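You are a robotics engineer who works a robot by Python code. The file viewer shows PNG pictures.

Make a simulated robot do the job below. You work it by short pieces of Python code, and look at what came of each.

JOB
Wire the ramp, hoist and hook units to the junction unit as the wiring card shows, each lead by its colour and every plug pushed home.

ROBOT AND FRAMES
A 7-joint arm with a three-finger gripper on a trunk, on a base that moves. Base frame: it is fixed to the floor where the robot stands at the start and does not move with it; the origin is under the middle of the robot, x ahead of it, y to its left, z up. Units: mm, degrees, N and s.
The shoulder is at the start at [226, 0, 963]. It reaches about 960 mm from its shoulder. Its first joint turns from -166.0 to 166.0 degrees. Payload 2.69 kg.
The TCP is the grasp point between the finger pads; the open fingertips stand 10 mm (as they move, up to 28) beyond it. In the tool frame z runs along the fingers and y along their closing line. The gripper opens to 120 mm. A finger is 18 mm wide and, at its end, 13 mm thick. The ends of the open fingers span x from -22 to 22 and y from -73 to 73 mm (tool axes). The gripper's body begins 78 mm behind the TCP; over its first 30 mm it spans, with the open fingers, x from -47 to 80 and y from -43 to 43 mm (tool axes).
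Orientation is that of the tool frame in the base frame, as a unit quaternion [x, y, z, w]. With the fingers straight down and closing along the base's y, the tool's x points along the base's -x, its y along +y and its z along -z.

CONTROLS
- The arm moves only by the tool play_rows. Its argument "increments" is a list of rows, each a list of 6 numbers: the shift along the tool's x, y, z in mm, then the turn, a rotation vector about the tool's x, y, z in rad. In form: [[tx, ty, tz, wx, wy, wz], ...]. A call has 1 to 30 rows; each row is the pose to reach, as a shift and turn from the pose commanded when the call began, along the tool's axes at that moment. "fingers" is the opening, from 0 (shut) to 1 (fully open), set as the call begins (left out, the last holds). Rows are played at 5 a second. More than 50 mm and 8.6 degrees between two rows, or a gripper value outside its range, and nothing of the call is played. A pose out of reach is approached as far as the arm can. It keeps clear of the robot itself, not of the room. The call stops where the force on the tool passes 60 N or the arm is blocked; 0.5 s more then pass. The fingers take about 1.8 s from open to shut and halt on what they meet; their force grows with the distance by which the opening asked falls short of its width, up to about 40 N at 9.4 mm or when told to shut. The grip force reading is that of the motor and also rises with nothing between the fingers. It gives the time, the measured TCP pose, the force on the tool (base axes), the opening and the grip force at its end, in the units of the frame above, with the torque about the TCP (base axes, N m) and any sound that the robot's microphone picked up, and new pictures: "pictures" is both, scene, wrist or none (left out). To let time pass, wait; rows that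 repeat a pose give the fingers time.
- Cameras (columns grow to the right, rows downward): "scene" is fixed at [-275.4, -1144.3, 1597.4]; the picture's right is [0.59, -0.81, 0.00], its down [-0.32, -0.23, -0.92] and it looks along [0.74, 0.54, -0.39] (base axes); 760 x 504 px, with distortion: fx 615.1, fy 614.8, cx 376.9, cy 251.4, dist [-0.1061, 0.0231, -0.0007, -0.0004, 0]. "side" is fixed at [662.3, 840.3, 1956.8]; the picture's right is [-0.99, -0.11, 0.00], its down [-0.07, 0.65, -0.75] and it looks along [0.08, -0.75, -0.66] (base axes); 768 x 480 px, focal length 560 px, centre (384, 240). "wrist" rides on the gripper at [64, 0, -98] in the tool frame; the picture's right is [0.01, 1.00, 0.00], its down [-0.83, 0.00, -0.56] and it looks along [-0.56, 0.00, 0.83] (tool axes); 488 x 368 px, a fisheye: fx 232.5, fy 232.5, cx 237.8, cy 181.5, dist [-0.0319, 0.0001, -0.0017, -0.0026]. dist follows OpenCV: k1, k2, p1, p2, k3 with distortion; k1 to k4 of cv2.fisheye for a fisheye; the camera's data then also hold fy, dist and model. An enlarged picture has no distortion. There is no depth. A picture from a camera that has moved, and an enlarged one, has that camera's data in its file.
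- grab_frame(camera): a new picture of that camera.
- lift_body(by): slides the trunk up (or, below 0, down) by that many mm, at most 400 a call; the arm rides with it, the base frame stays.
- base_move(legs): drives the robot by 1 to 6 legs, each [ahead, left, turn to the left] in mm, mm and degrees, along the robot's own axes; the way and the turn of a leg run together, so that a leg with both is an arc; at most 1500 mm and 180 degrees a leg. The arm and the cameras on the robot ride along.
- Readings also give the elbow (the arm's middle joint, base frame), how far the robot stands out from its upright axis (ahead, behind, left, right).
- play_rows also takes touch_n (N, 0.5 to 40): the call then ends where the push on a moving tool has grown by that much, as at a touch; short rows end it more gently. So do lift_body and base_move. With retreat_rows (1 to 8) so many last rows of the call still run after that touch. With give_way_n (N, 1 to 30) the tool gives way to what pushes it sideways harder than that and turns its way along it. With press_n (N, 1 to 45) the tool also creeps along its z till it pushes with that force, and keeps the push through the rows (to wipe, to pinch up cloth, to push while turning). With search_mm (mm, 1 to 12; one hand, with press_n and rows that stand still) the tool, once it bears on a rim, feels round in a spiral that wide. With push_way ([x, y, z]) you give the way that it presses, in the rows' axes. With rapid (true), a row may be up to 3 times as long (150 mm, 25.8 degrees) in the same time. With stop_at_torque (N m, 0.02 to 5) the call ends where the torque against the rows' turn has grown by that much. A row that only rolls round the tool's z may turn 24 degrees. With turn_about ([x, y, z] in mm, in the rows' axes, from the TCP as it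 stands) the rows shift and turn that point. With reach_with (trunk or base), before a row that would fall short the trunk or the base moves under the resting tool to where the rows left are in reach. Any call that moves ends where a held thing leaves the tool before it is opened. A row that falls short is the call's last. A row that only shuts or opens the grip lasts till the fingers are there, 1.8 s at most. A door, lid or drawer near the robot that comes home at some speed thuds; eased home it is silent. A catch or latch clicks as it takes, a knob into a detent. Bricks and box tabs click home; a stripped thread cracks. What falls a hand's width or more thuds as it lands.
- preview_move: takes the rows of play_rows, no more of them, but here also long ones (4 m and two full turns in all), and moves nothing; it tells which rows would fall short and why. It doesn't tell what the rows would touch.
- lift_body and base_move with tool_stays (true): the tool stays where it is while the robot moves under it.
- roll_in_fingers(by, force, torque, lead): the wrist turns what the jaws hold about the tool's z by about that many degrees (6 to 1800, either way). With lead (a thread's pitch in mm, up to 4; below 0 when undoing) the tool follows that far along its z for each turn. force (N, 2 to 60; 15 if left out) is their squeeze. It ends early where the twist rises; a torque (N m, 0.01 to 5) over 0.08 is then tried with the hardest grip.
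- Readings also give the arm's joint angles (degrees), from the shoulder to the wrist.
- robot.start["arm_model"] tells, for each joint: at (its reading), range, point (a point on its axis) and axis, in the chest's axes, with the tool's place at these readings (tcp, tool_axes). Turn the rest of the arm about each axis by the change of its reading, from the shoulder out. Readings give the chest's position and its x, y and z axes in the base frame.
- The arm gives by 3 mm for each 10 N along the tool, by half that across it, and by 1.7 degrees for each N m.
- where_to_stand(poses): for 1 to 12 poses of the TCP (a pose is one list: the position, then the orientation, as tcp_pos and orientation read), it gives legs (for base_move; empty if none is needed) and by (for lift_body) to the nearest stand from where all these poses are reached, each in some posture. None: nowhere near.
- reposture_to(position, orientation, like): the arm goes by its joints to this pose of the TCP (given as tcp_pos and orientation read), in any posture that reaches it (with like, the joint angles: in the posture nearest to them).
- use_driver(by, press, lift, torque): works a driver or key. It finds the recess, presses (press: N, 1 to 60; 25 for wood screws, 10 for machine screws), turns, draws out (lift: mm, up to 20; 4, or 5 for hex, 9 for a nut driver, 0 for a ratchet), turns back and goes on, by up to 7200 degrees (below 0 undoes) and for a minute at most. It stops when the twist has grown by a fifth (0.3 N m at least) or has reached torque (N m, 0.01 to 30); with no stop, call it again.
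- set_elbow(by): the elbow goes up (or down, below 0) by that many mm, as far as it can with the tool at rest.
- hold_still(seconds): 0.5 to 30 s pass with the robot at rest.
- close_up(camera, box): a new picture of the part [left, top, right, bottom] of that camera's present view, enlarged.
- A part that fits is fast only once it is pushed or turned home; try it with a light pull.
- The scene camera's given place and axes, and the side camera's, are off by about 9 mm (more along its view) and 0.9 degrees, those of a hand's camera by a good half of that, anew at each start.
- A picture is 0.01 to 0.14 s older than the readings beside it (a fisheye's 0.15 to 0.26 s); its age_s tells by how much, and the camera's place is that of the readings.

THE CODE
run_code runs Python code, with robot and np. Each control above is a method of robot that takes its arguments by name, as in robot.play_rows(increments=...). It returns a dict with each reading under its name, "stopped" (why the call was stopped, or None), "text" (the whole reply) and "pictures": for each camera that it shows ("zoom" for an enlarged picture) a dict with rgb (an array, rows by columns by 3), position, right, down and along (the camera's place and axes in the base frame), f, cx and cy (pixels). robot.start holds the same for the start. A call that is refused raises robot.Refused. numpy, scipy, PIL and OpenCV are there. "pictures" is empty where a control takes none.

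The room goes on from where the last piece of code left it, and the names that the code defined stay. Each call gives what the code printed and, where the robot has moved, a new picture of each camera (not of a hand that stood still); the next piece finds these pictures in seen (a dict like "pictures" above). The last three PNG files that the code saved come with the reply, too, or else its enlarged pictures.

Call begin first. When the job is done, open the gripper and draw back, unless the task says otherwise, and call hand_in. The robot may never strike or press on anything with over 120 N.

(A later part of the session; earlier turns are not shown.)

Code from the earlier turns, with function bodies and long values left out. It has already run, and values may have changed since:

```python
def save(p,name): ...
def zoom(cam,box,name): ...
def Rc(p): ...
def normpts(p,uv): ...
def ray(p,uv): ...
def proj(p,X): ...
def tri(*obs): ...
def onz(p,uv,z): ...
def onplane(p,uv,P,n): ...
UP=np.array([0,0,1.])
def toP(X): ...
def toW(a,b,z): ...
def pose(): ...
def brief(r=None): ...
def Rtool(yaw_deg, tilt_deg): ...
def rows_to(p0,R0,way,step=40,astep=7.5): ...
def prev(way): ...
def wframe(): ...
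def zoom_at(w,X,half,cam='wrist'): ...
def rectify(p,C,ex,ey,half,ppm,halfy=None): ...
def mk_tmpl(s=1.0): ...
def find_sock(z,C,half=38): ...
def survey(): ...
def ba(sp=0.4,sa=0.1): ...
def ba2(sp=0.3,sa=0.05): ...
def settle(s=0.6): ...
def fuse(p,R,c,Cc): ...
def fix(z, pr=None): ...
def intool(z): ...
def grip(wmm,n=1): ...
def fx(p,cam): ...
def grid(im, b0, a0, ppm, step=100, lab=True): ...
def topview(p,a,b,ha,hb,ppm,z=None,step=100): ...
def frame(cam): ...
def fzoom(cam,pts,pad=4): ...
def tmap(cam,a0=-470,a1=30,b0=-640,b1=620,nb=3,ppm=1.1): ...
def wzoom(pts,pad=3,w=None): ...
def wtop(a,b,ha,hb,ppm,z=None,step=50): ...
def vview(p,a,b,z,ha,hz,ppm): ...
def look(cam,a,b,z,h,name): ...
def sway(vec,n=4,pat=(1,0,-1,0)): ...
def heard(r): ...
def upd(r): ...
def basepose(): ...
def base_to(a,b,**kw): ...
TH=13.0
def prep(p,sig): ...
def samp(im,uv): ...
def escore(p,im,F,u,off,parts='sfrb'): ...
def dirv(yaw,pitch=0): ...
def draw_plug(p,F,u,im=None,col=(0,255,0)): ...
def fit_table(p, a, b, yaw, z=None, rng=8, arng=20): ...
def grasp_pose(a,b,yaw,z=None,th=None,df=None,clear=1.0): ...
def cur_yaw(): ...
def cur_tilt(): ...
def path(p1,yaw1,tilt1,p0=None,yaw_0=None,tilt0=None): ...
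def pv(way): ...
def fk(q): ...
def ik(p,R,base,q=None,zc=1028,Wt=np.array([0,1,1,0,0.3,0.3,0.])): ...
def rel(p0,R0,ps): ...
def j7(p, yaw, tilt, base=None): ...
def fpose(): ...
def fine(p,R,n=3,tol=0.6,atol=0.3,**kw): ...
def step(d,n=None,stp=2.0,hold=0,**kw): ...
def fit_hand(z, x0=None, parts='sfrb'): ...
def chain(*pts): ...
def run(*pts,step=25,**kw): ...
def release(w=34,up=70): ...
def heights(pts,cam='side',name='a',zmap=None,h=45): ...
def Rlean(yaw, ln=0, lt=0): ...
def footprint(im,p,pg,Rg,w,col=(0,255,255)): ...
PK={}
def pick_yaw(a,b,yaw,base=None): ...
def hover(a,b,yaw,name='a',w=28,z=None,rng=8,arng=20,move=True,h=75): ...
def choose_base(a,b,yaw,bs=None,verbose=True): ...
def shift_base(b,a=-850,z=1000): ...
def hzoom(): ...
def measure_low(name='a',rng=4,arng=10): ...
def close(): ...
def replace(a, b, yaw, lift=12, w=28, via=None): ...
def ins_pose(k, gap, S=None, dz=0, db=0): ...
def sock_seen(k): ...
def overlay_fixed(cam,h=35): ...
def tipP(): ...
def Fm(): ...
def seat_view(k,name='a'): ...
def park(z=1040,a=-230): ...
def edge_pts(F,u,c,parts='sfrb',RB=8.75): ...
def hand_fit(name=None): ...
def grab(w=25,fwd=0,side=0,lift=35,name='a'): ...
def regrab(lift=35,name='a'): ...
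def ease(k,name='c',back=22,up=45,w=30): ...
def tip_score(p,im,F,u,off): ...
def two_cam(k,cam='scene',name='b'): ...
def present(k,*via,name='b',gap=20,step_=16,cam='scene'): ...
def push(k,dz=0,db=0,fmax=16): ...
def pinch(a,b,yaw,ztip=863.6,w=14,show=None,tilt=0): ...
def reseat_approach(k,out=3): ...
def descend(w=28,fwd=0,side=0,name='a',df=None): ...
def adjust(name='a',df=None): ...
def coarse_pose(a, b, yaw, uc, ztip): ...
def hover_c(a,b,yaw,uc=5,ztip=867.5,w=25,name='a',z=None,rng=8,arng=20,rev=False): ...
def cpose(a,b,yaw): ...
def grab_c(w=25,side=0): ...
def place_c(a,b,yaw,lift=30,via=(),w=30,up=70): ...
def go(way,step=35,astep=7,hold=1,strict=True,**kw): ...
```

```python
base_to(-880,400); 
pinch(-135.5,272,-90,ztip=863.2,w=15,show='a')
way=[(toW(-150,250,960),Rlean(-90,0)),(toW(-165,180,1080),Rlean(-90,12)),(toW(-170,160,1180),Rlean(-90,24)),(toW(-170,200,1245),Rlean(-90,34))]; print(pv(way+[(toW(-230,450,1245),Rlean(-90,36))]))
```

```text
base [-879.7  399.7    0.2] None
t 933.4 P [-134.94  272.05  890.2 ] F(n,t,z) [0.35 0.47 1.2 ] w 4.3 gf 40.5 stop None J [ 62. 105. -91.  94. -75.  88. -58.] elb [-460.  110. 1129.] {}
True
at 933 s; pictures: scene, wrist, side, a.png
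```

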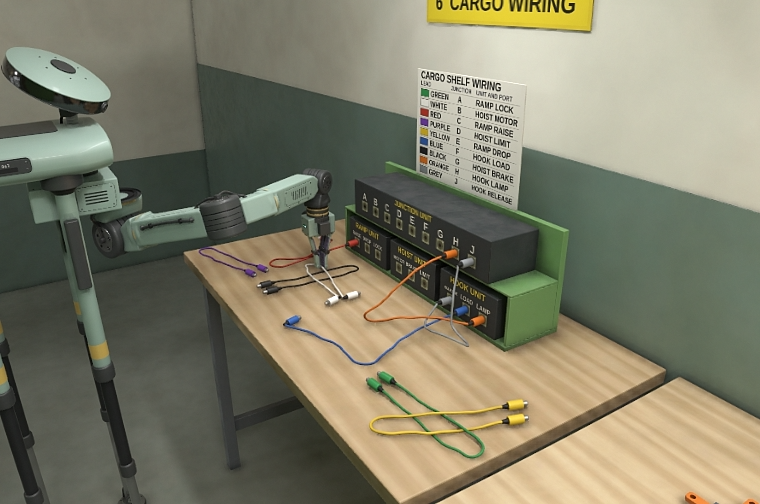

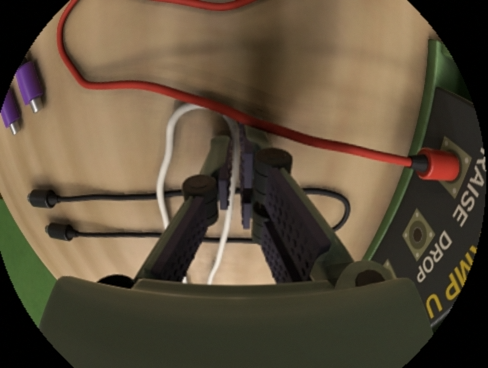

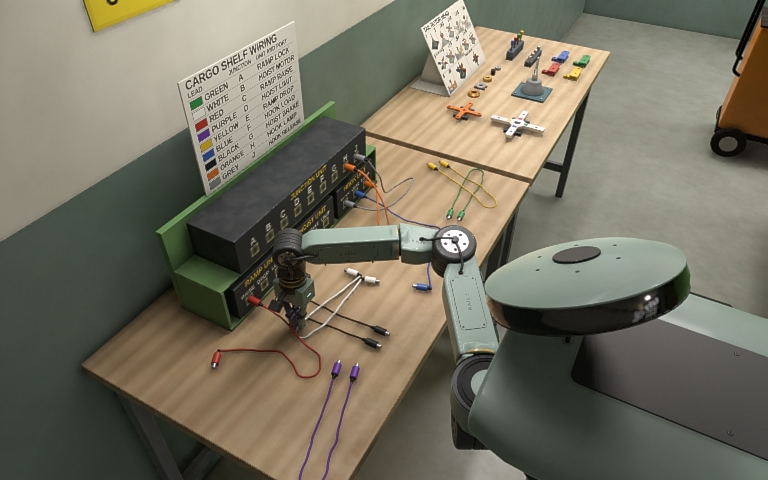

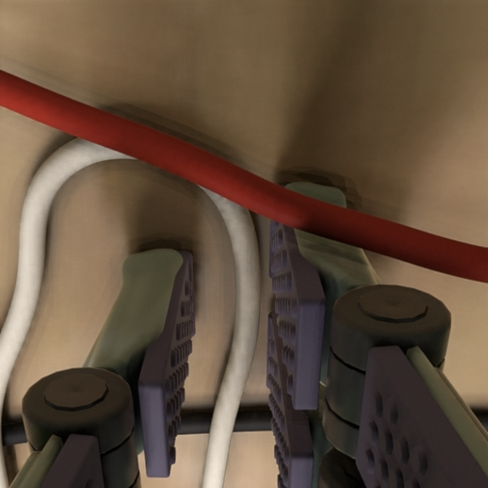

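```python
import inspect
print(brief() if callable(brief) else '')
```

```text
t 933.4 P [-134.94  272.05  890.2 ] F(n,t,z) [0.35 0.47 1.2 ] w 4.3 gf 40.5 stop None J [ 62. 105. -91.  94. -75.  88. -58.] elb [-460.  110. 1129.] {}
None
at 933 s; pictures: none, as the robot has not moved
```

```python
save(tmap('scene'),'a.png'); save(tmap('side'),'b.png')
r=robot.grab_frame(camera='wrist'); save(r['pictures']['wrist'],'c.png')
print([ (np.round(toP(p)).tolist()) for p,R in way])
```

```text
[[-150.0, 250.0, 960.0], [-165.0, 180.0, 1080.0], [-170.0, 160.0, 1180.0], [-170.0, 200.0, 1245.0]]
at 937 s; pictures: a.png, b.png, c.png
```

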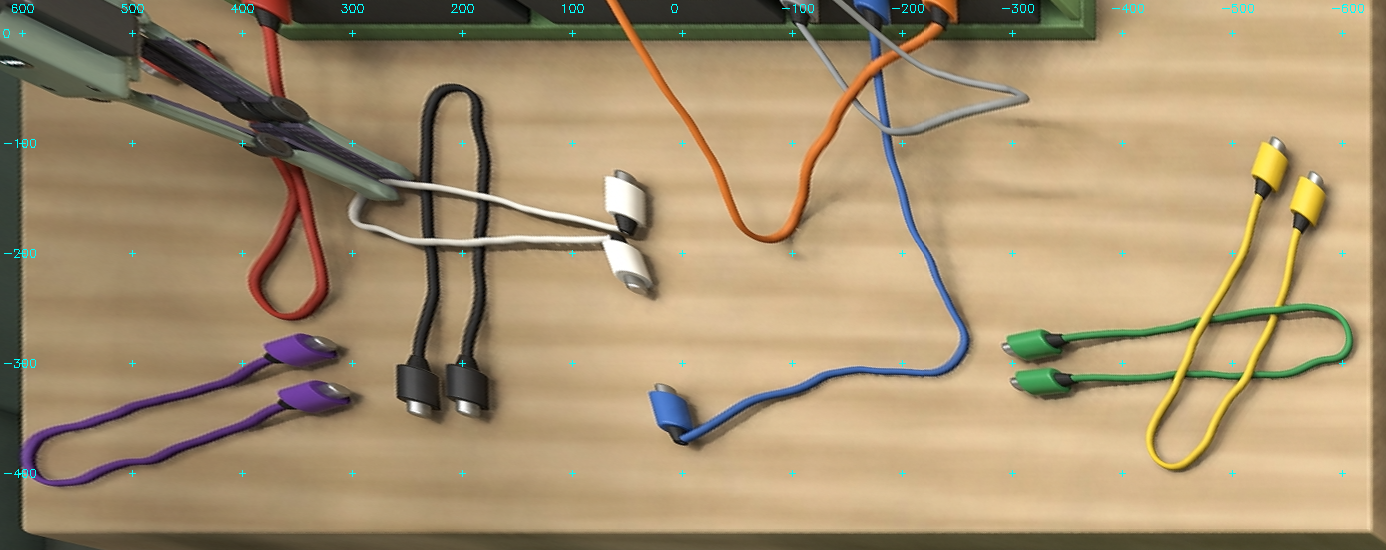

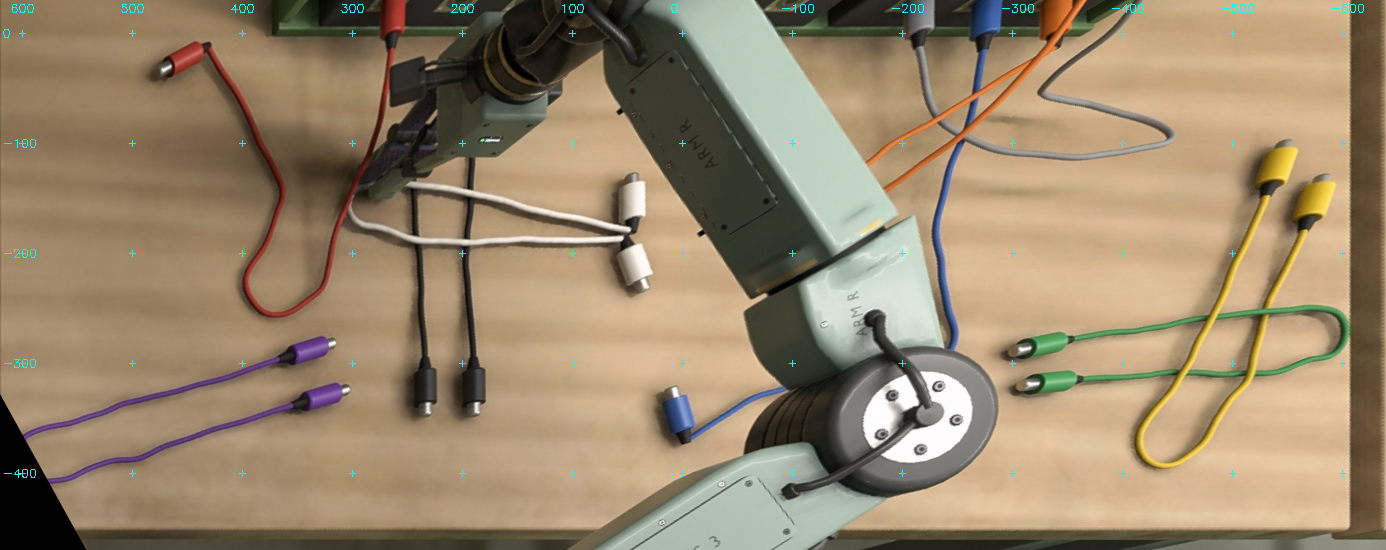

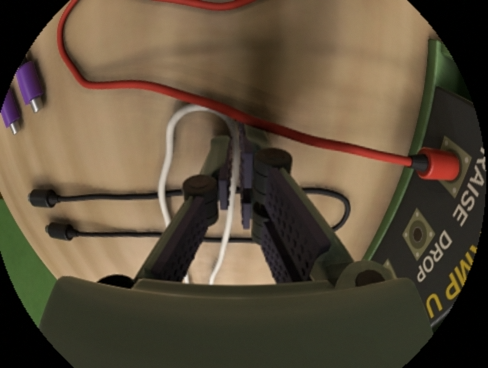

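```python
R=Rlean(-90,0)
go([(toW(-138,250,897),R),(toW(-145,235,915),R)],step=8,touch_n=6); settle(0.5); brief()
way=[(toW(-152,215,970),R),(toW(-165,180,1080),Rlean(-90,12))]
if pv(way): go(way,step=18,touch_n=6)
settle(0.5); brief()
look('scene',-170,180,960,220,'a'); look('side',-170,180,960,220,'b')
```

```text
t 941.0 P [-145.83  235.46  913.4 ] F(n,t,z) [ 0.37  0.15 -0.5 ] w 3.6 gf 39.6 stop None J [ 66. 106. -89.  93. -74.  90. -63.] elb [-482.  102. 1137.] {}
t 949.1 P [-165.07  179.38 1080.4 ] F(n,t,z) [0.72 0.08 0.4 ] w 3.6 gf 40.0 stop None J [ 76. 114. -72.  89. -70.  96. -71.] elb [-542.   94. 1192.] {}
at 949 s; pictures: scene, wrist, side, a.png, b.png
```

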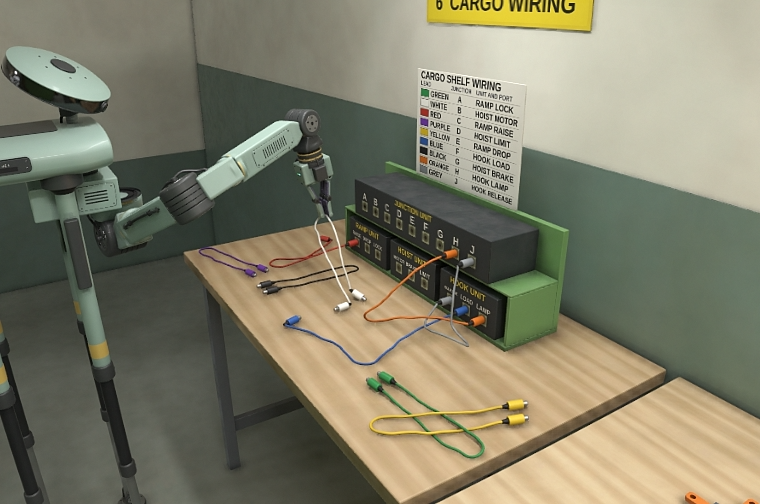

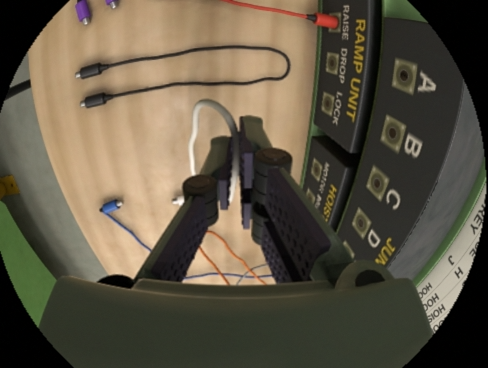

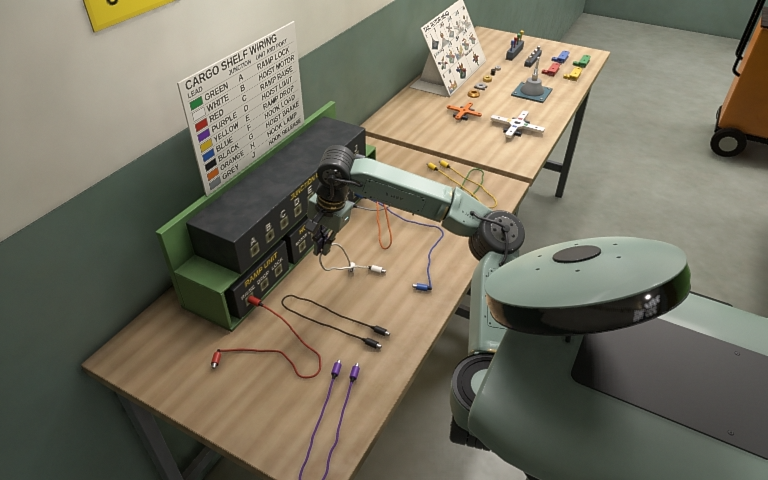

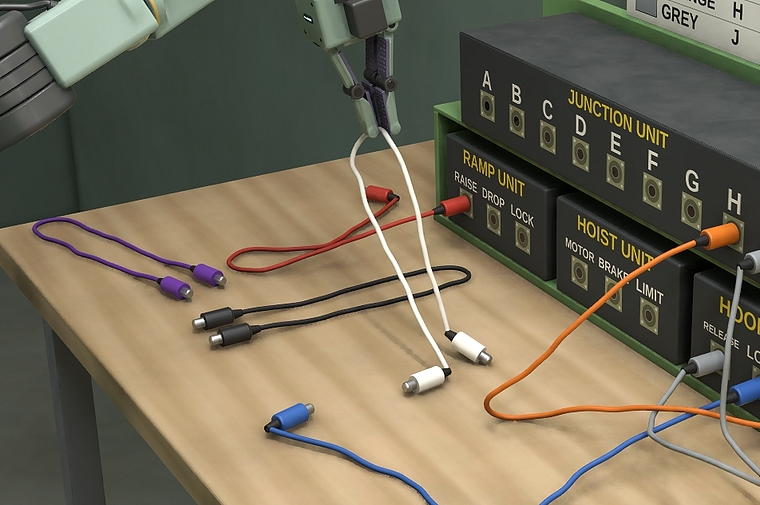

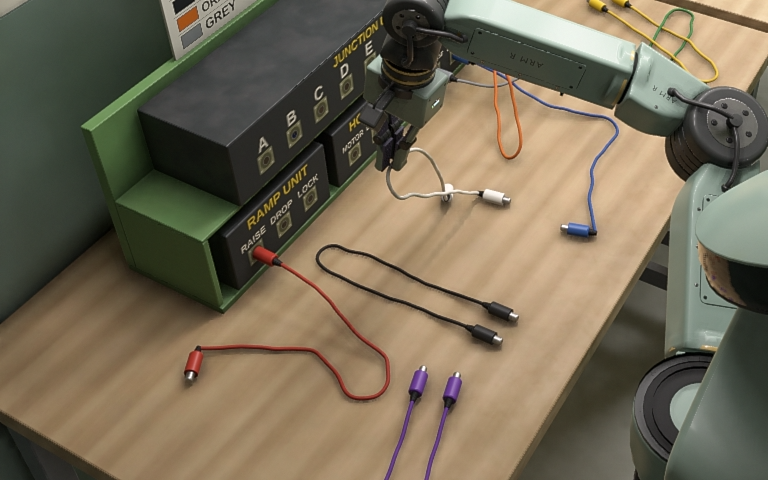

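```python
way=[(toW(-175,150,1180),Rlean(-90,24)),(toW(-190,170,1245),Rlean(-90,34))]
if pv(way): go(way,step=18,touch_n=6)
settle(1.0); brief()
look('scene',-170,170,1040,230,'a')
```

```text
t 957.5 P [-190.95  170.78 1244.2 ] F(n,t,z) [ 0.45 -0.03 -1.1 ] w 3.6 gf 40.2 stop None J [ 82. 114. -49.  87. -75.  97. -71.] elb [-583.   88. 1201.] {}
at 958 s; pictures: scene, wrist, side, a.png
```

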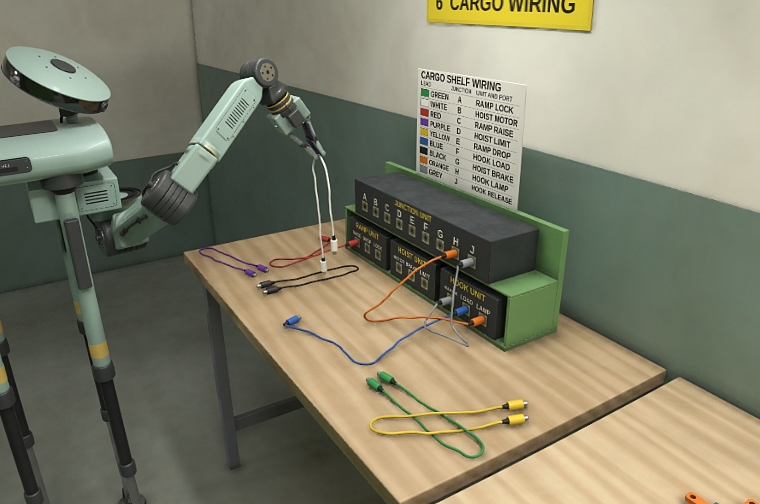

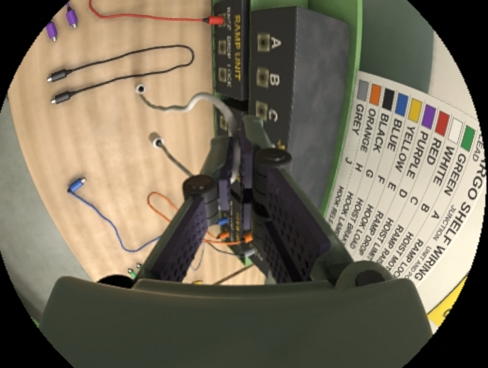

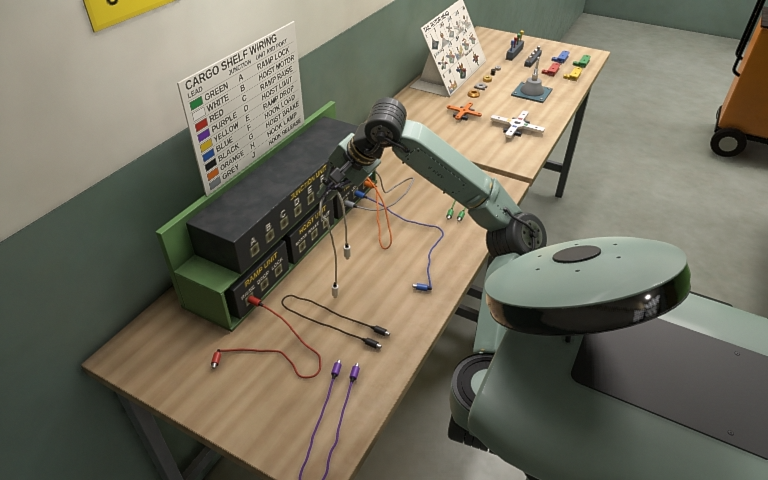

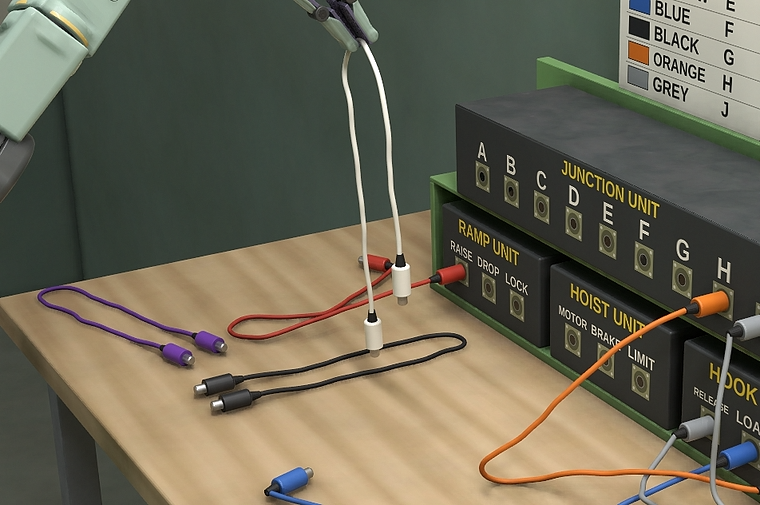

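```python
way=[(toW(-200,300,1250),Rlean(-90,35)),(toW(-170,470,1250),Rlean(-90,36))]
if pv(way): go(way,step=14,touch_n=6)
settle(2.0); brief()
S_=look('scene',-130,470,980,170,'a'); D_=look('side',-130,470,980,170,'b')
save(wtop(-150,470,220,150,2.0),'c.png')
```

```text
t 975.2 P [-171.74  469.67 1250.7 ] F(n,t,z) [ 0.22  0.52 -0.3 ] w 3.6 gf 39.9 stop None J [ 49. 122. -50.  95. -83. 103. -34.] elb [-440.  197. 1242.] {}
at 976 s; pictures: scene, wrist, side, a.png, b.png, c.png
```

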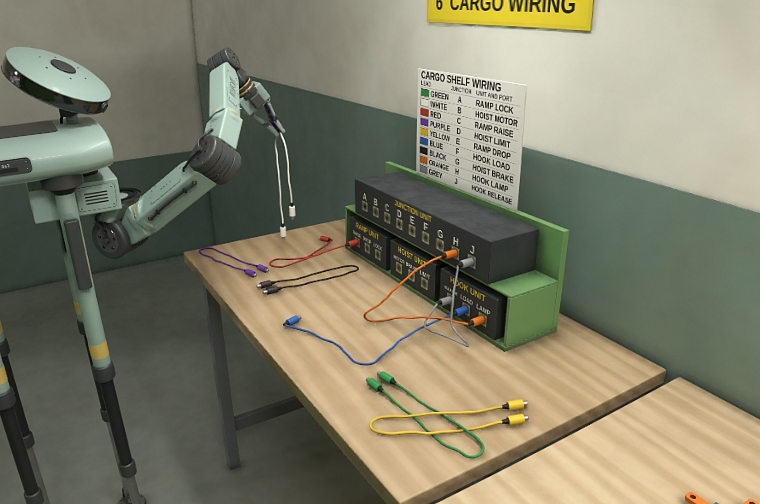

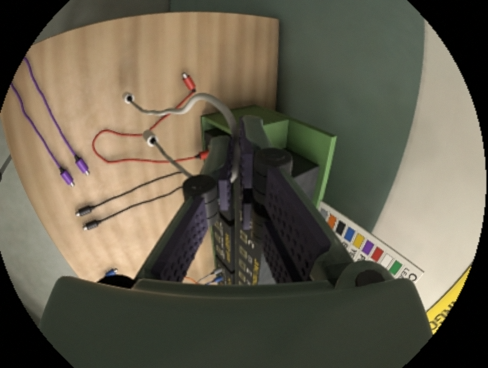

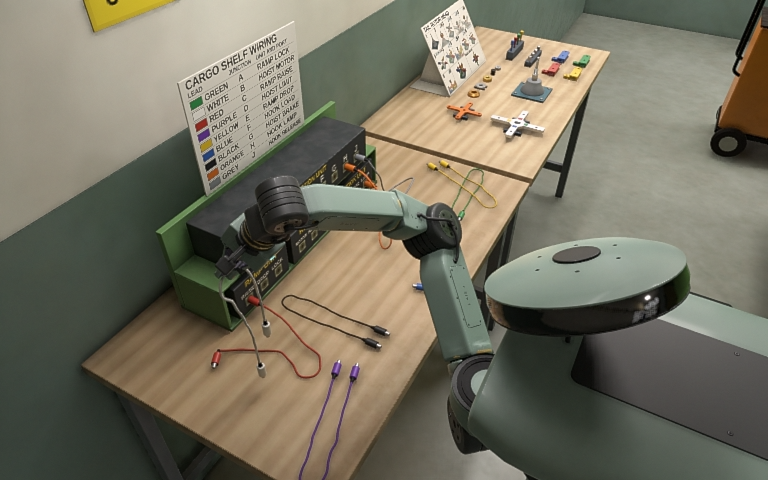

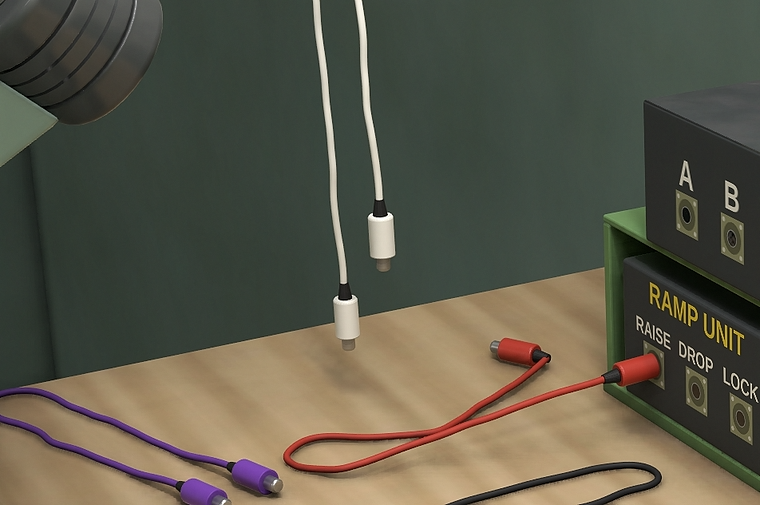

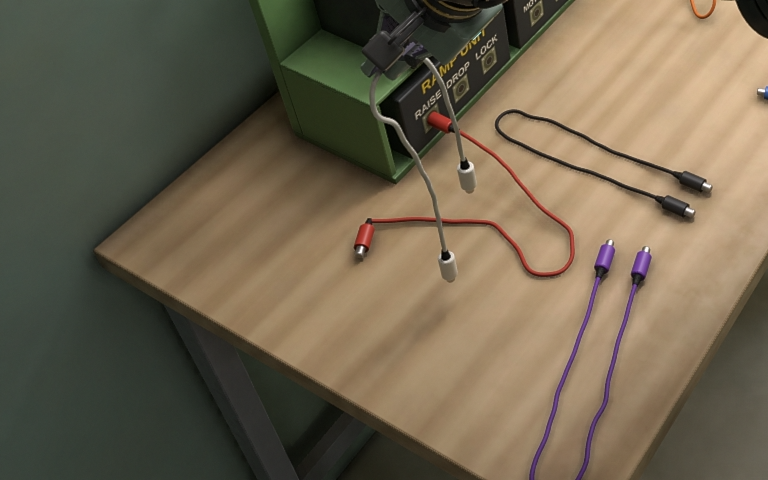

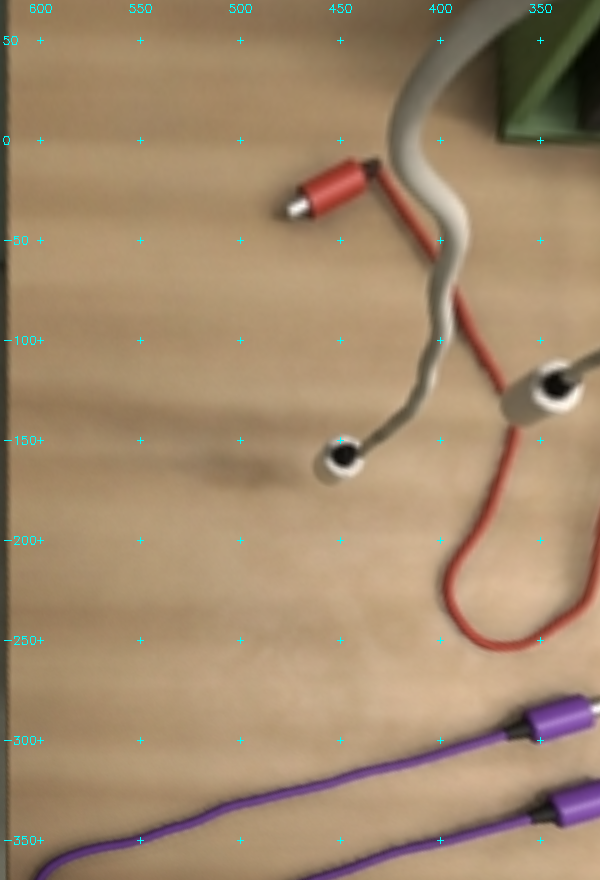

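```python
print(tri((S_,(349,350)),(D_,(450,281)))); print(tri((S_,(384,271)),(D_,(470,193))))
```

```text
(array([1012.63,  135.34,  894.91]), array([1.98, 1.98]))
(array([994.45,  75.17, 975.82]), array([0.81, 0.81]))
at 976 s; pictures: none, as the robot has not moved
```

```python
print(toP(np.array([1012.63,135.34,894.91])),toP(np.array([994.45,75.17,975.82])))
base_to(-850,560); settle(1.0); brief()
way=[(toW(55,560,1245),Rlean(-90,36)),(toW(50,560,1215),Rlean(-90,34)),(toW(15,555,1170),Rlean(-90,28)),(toW(-60,545,1090),Rlean(-90,18)),(toW(-160,535,990),Rlean(-90,6)),(toW(-230,525,920),Rlean(-90,0)),(toW(-250,520,897),Rlean(-90,0))]
print(pv(way))
```

```text
[-164.76  465.46  894.91] [-158.44  402.93  975.82]
base [-848.6  558.4    0.1] None
t 981.4 P [-140.5   628.43 1250.3 ] F(n,t,z) [ 0.65 -0.27 -0.4 ] w 3.6 gf 39.8 stop None J [ 49. 122. -50.  95. -83. 103. -34.] elb [-412.  353. 1241.] {}
True
at 982 s; pictures: scene, wrist, side
```

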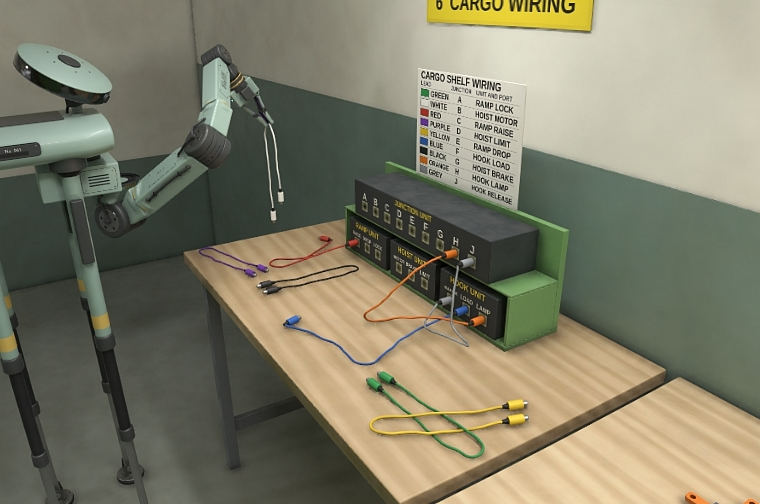

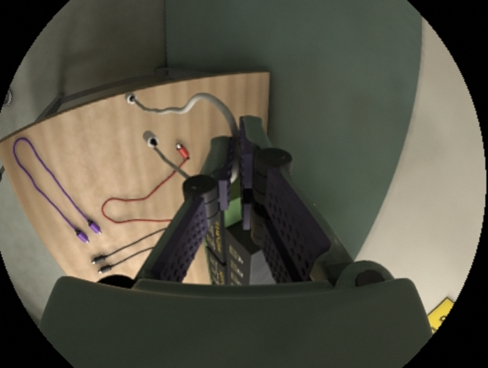

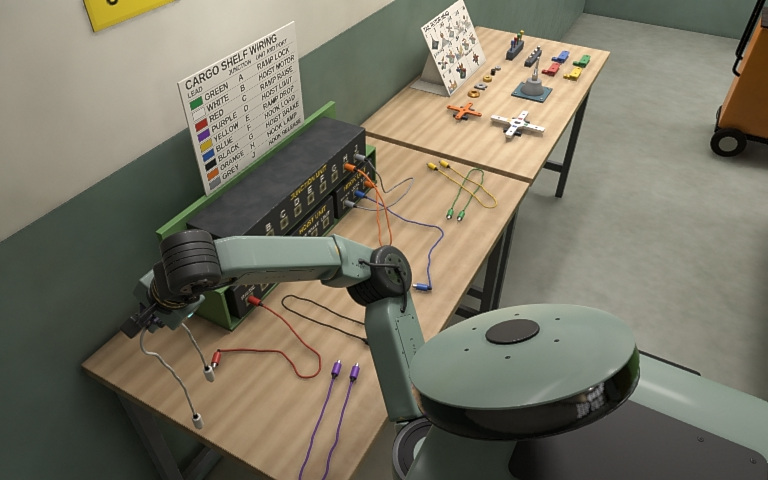

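```python
way=[(toW(65,570,1245),Rlean(-90,36))]
go(way,step=12,touch_n=6); settle(2.0)
way=[(toW(62,570,1218),Rlean(-90,34)),(toW(30,570,1185),Rlean(-90,30)),(toW(0,570,1150),Rlean(-90,26)),(toW(-40,568,1105),Rlean(-90,20))]
if pv(way): go(way,step=8,touch_n=6)
settle(0.7); brief()
look('side',-30,520,920,140,'a')
```

```text
t 1004.6 P [ -38.4   568.33 1104.2 ] F(n,t,z) [-0.95 -0.83 -0.6 ] w 3.6 gf 39.9 stop None J [ 43. 107. -64.  84. -89. 103. -46.] elb [-352.  351. 1156.] {}
at 1005 s; pictures: scene, wrist, side, a.png
```

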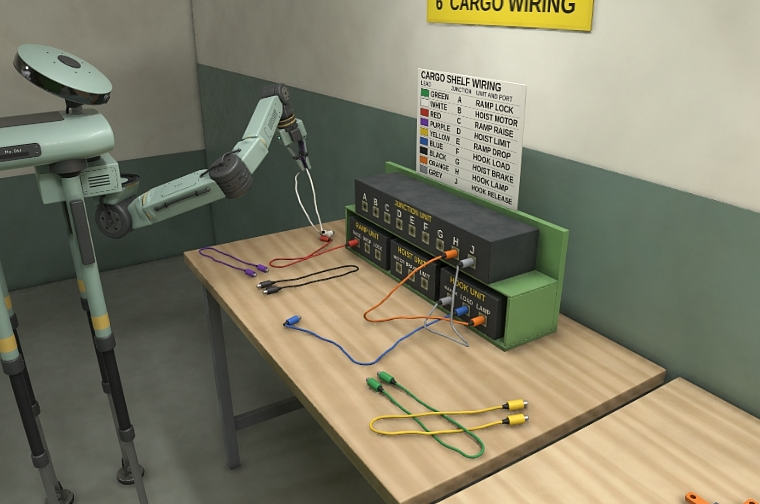

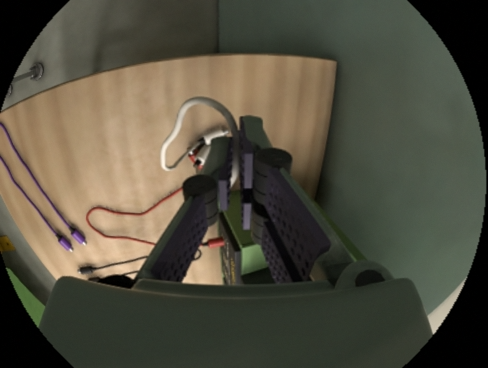

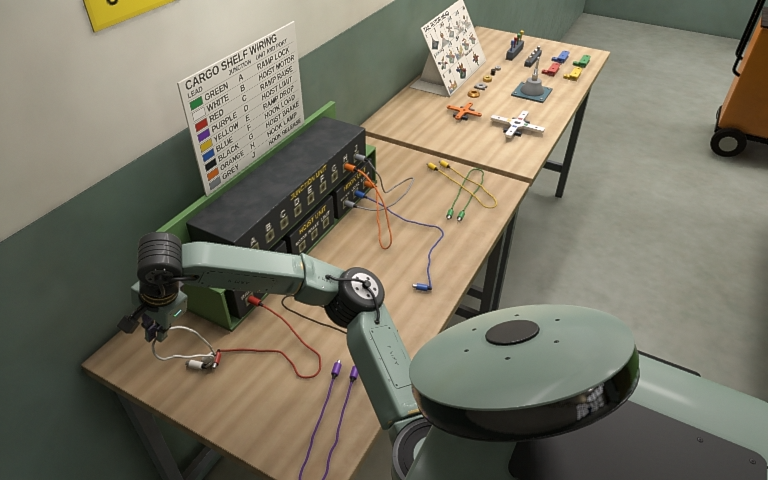

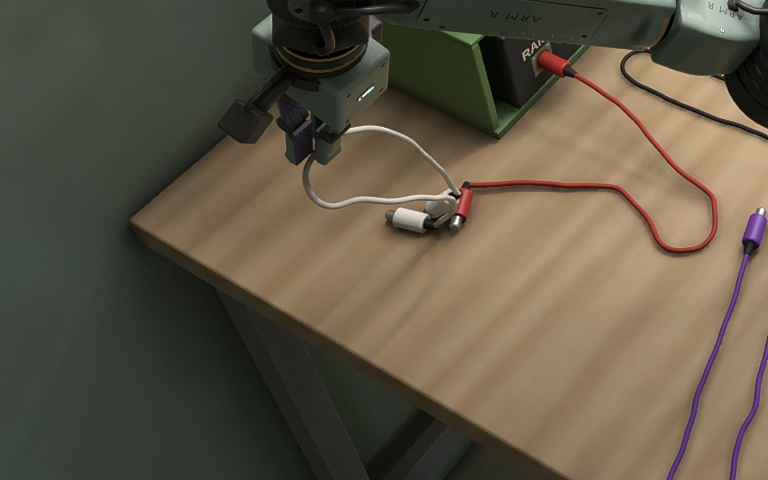

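```python
way=[(toW(10,590,1165),Rlean(-90,27)),(toW(30,600,1185),Rlean(-90,29))]
if pv(way): go(way,step=10,touch_n=6)
settle(1.0); brief()
S_=look('scene',-10,520,920,110,'b'); D_=look('side',-10,520,920,110,'a')
```

```text
t 1010.7 P [  27.59  601.07 1184.9 ] F(n,t,z) [-1.12 -0.68 -1.5 ] w 3.6 gf 39.6 stop None J [ 32. 115. -66.  65. -95.  98. -54.] elb [-334.  421. 1200.] {}
at 1011 s; pictures: scene, wrist, side, b.png, a.png
```

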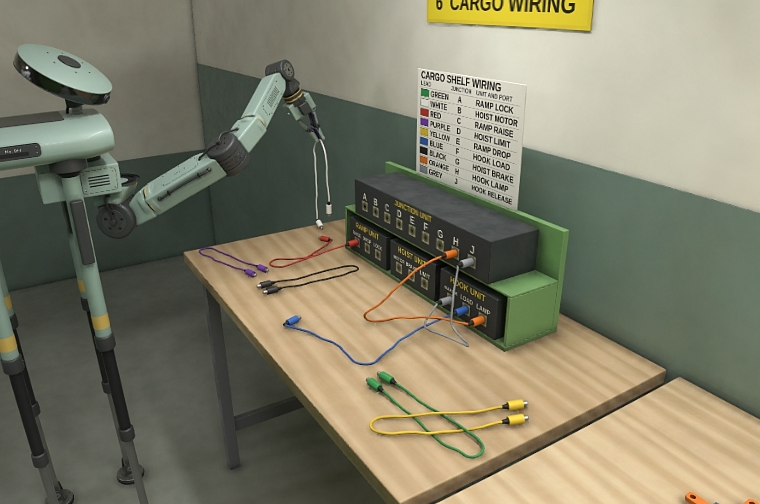

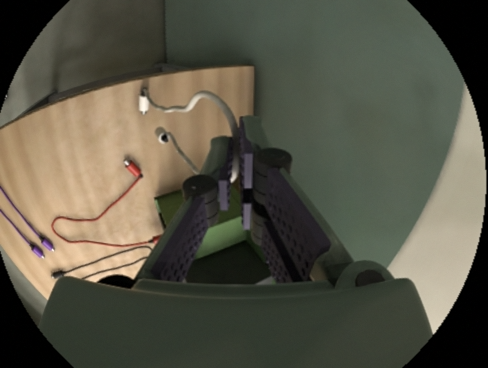

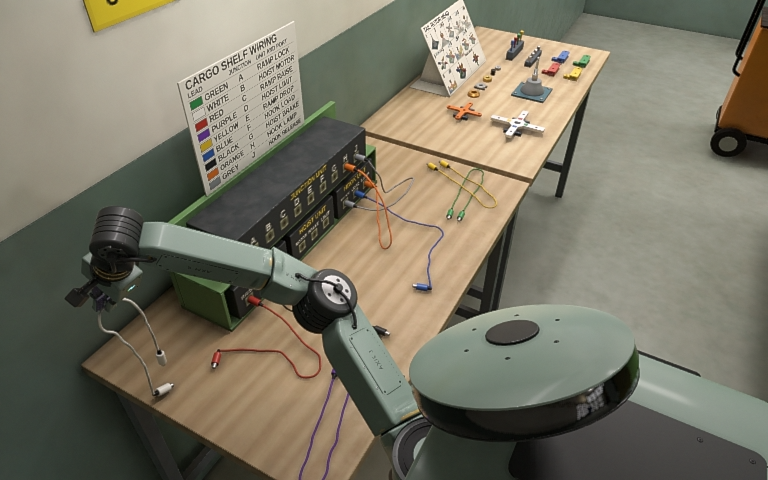

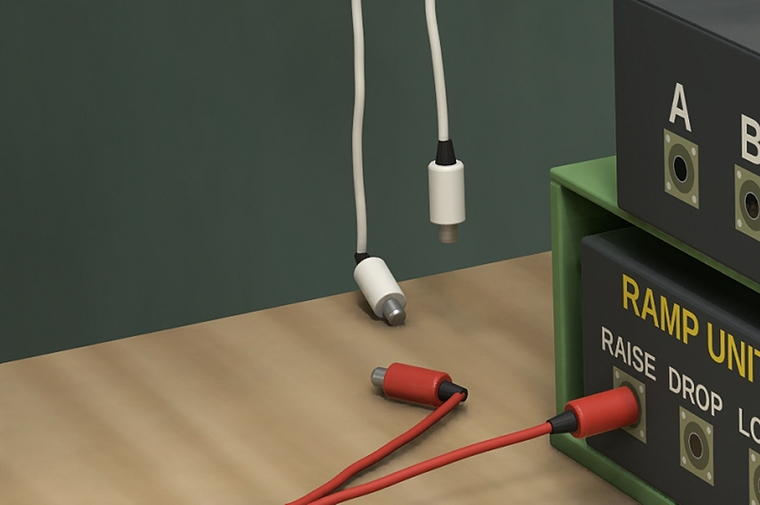

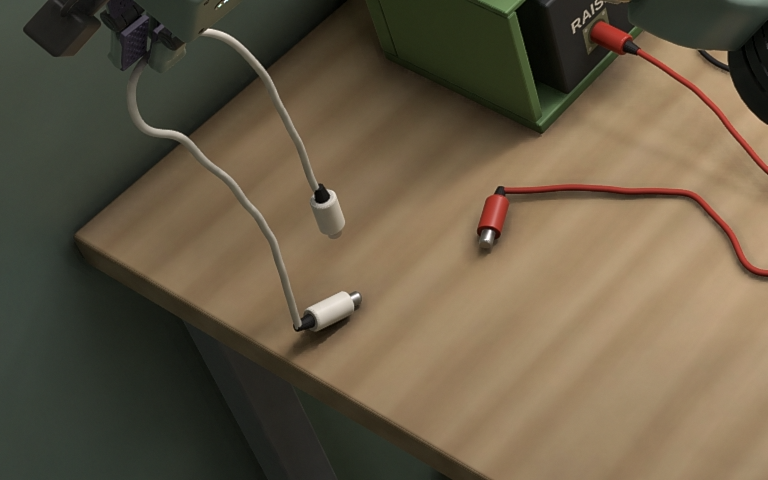

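```python
way=[(toW(-10,585,1165),Rlean(-90,27)),(toW(-50,575,1135),Rlean(-90,22)),(toW(-140,560,1080),Rlean(-90,14)),(toW(-215,548,1000),Rlean(-90,6)),(toW(-262,540,925),Rlean(-90,0))]
if pv(way): go(way,step=10,touch_n=6)
settle(1.0); brief()
S_=look('scene',-130,520,900,170,'b'); D_=look('side',-130,520,900,170,'a')
```

```text
t 1032.3 P [-262.57  540.42  923.9 ] F(n,t,z) [ 0.6 -0.4  0.2] w 3.6 gf 40.1 stop None J [ 69. 101. -74. 128. -72.  96. -29.] elb [-466.  246. 1110.] {}
at 1032 s; pictures: scene, wrist, side, b.png, a.png
```

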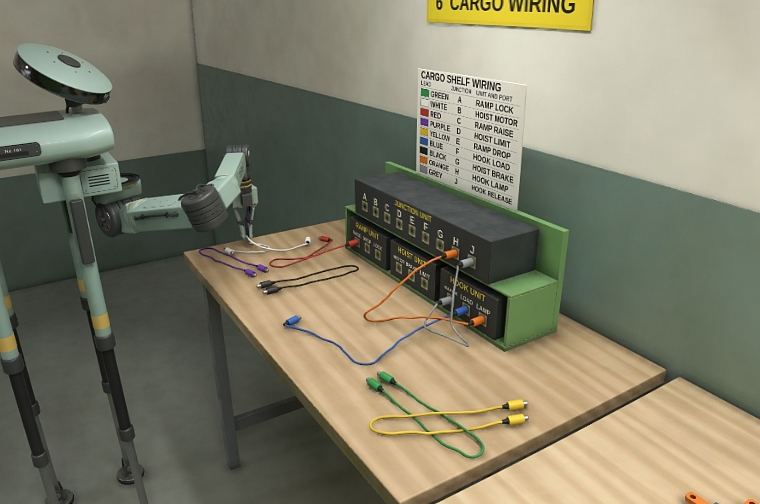

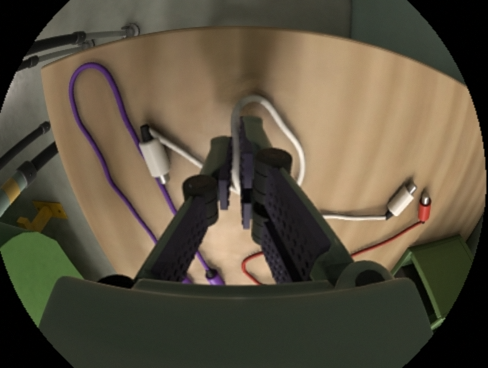

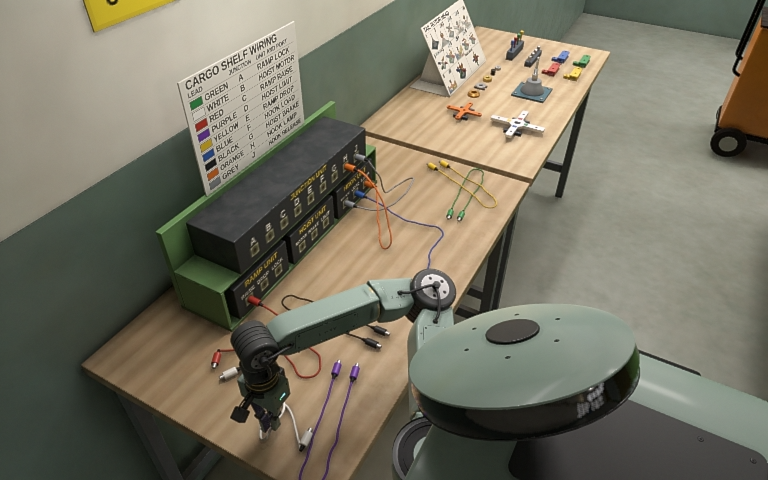

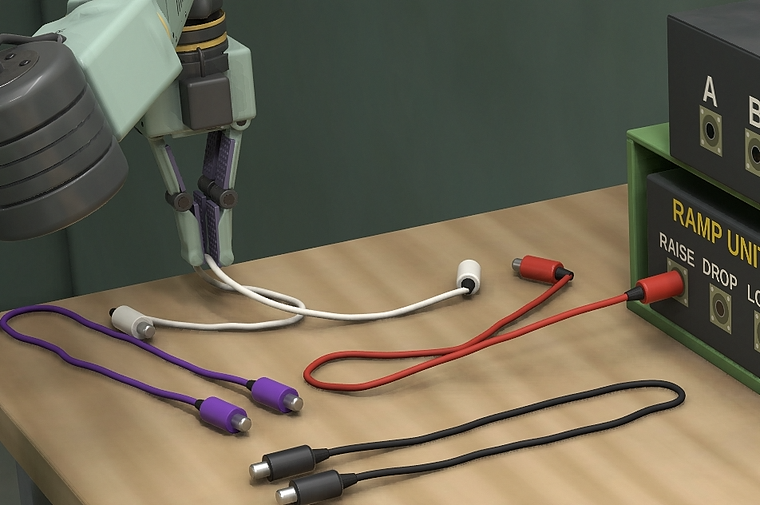

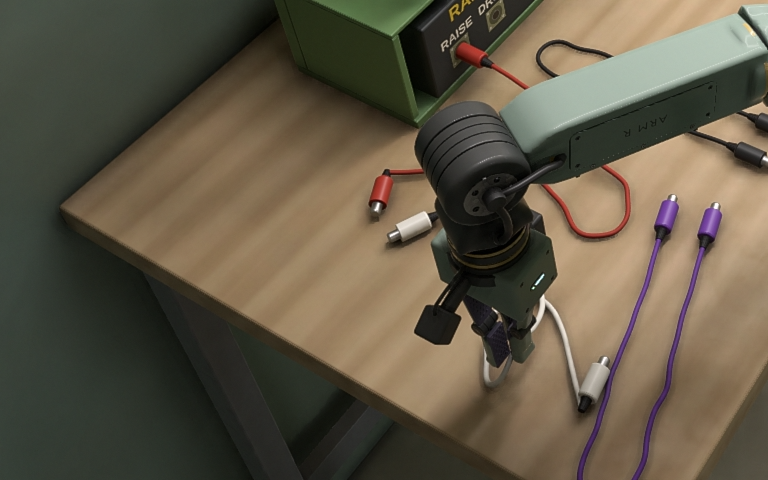

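```python
R=Rlean(-90,0)
go([(toW(-235,535,905),R),(toW(-222,532,895),R)],step=6,touch_n=4); settle(0.5); brief()
release(30,120); grip(100); settle(0.8)
save(wtop(-200,480,230,150,2.0),'a.png'); look('side',-170,480,880,190,'b')
```

```text
t 1035.2 P [-221.    532.14  896.2 ] F(n,t,z) [0.18 0.08 0.1 ] w 4.0 gf 40.1 stop None J [ 66.  98. -80. 121. -77.  94. -34.] elb [-448.  248. 1096.] {}
at 1041 s; pictures: scene, wrist, side, a.png, b.png
```

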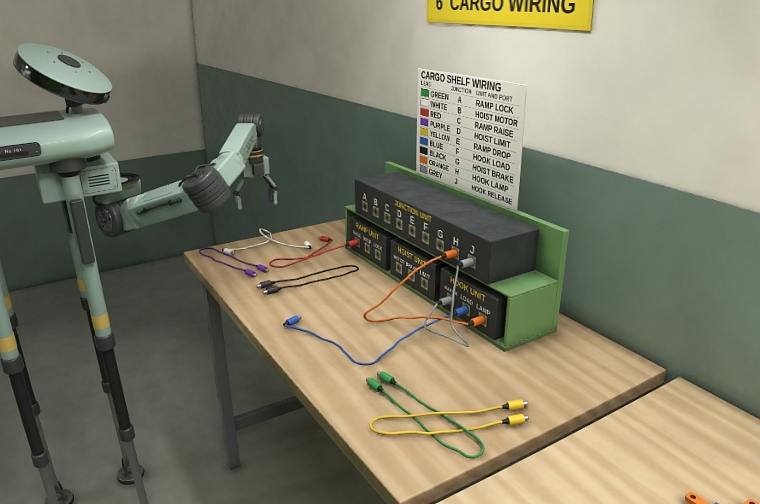

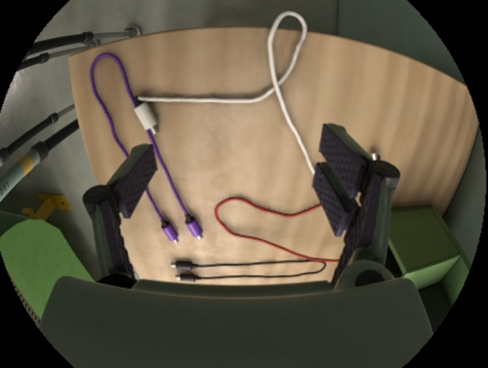

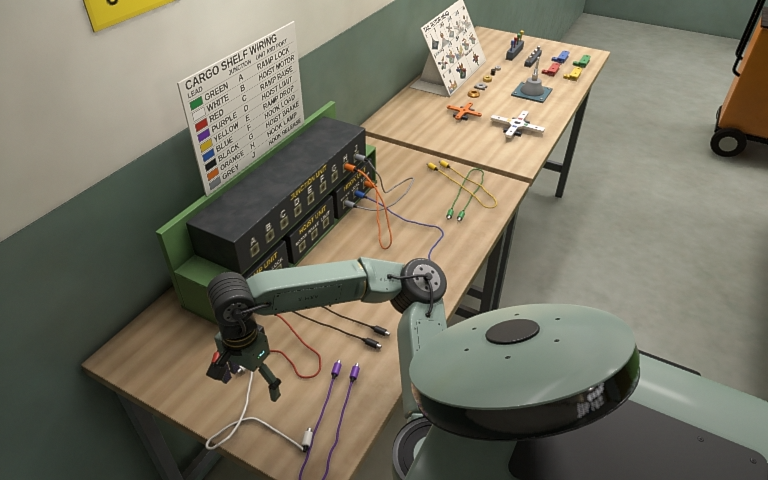

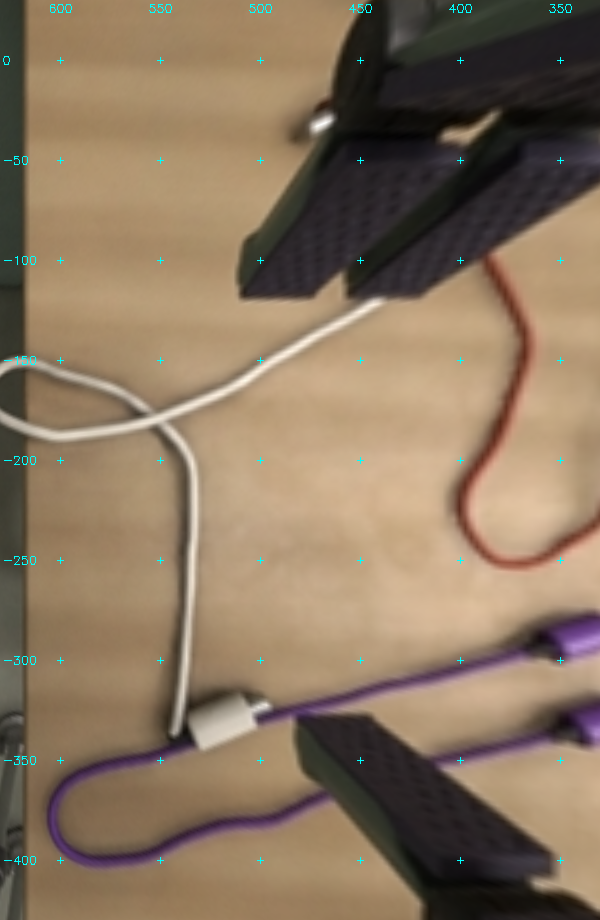

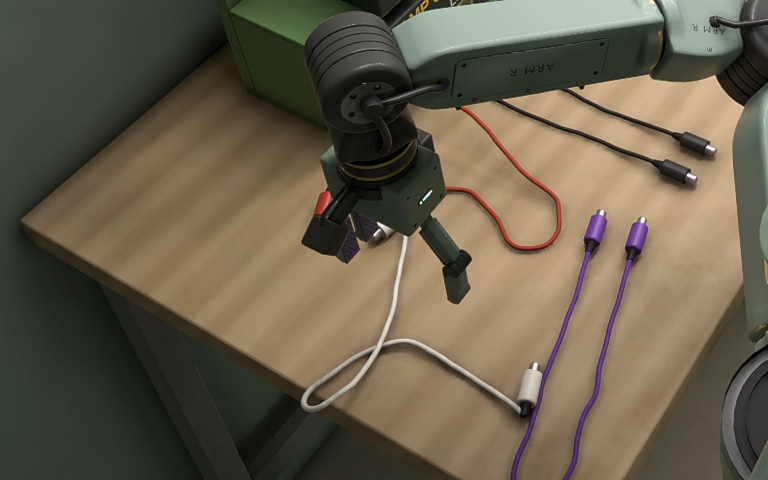

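```python
grip(46)
run((-230,540,1060,-90,0)); base_to(-870,130)
choose_base(-324,191,180)
```

```text
base [-870.   132.2    0.1] None
(-850, -69) [(-180, [21, 94, -78, 112, -69, 99, 95], 0, [-277, -164, 1058])]
(-850, 11) [(-180, [34, 95, -78, 120, -66, 98, 89], 0, [-310, -163, 1068])]
(-850, 91) [(-180, [48, 97, -78, 125, -65, 99, 80], 0, [-361, -152, 1077])]
(-850, 191) [(-180, [65, 98, -78, 128, -64, 100, 66], 0, [-443, -117, 1084])]
(-850, 291) [(-180, [79, 98, -78, 125, -67, 104, 49], 0, [-522, -51, 1085])]
(-850, 391) [(-180, [88, 97, -79, 118, -72, 107, 33], 0, [-580, 36, 1080])]
(-850, 491) [(-180, [93, 96, -80, 107, -78, 110, 16], 0, [-610, 132, 1071])]
at 1047 s; pictures: scene, wrist, side
```

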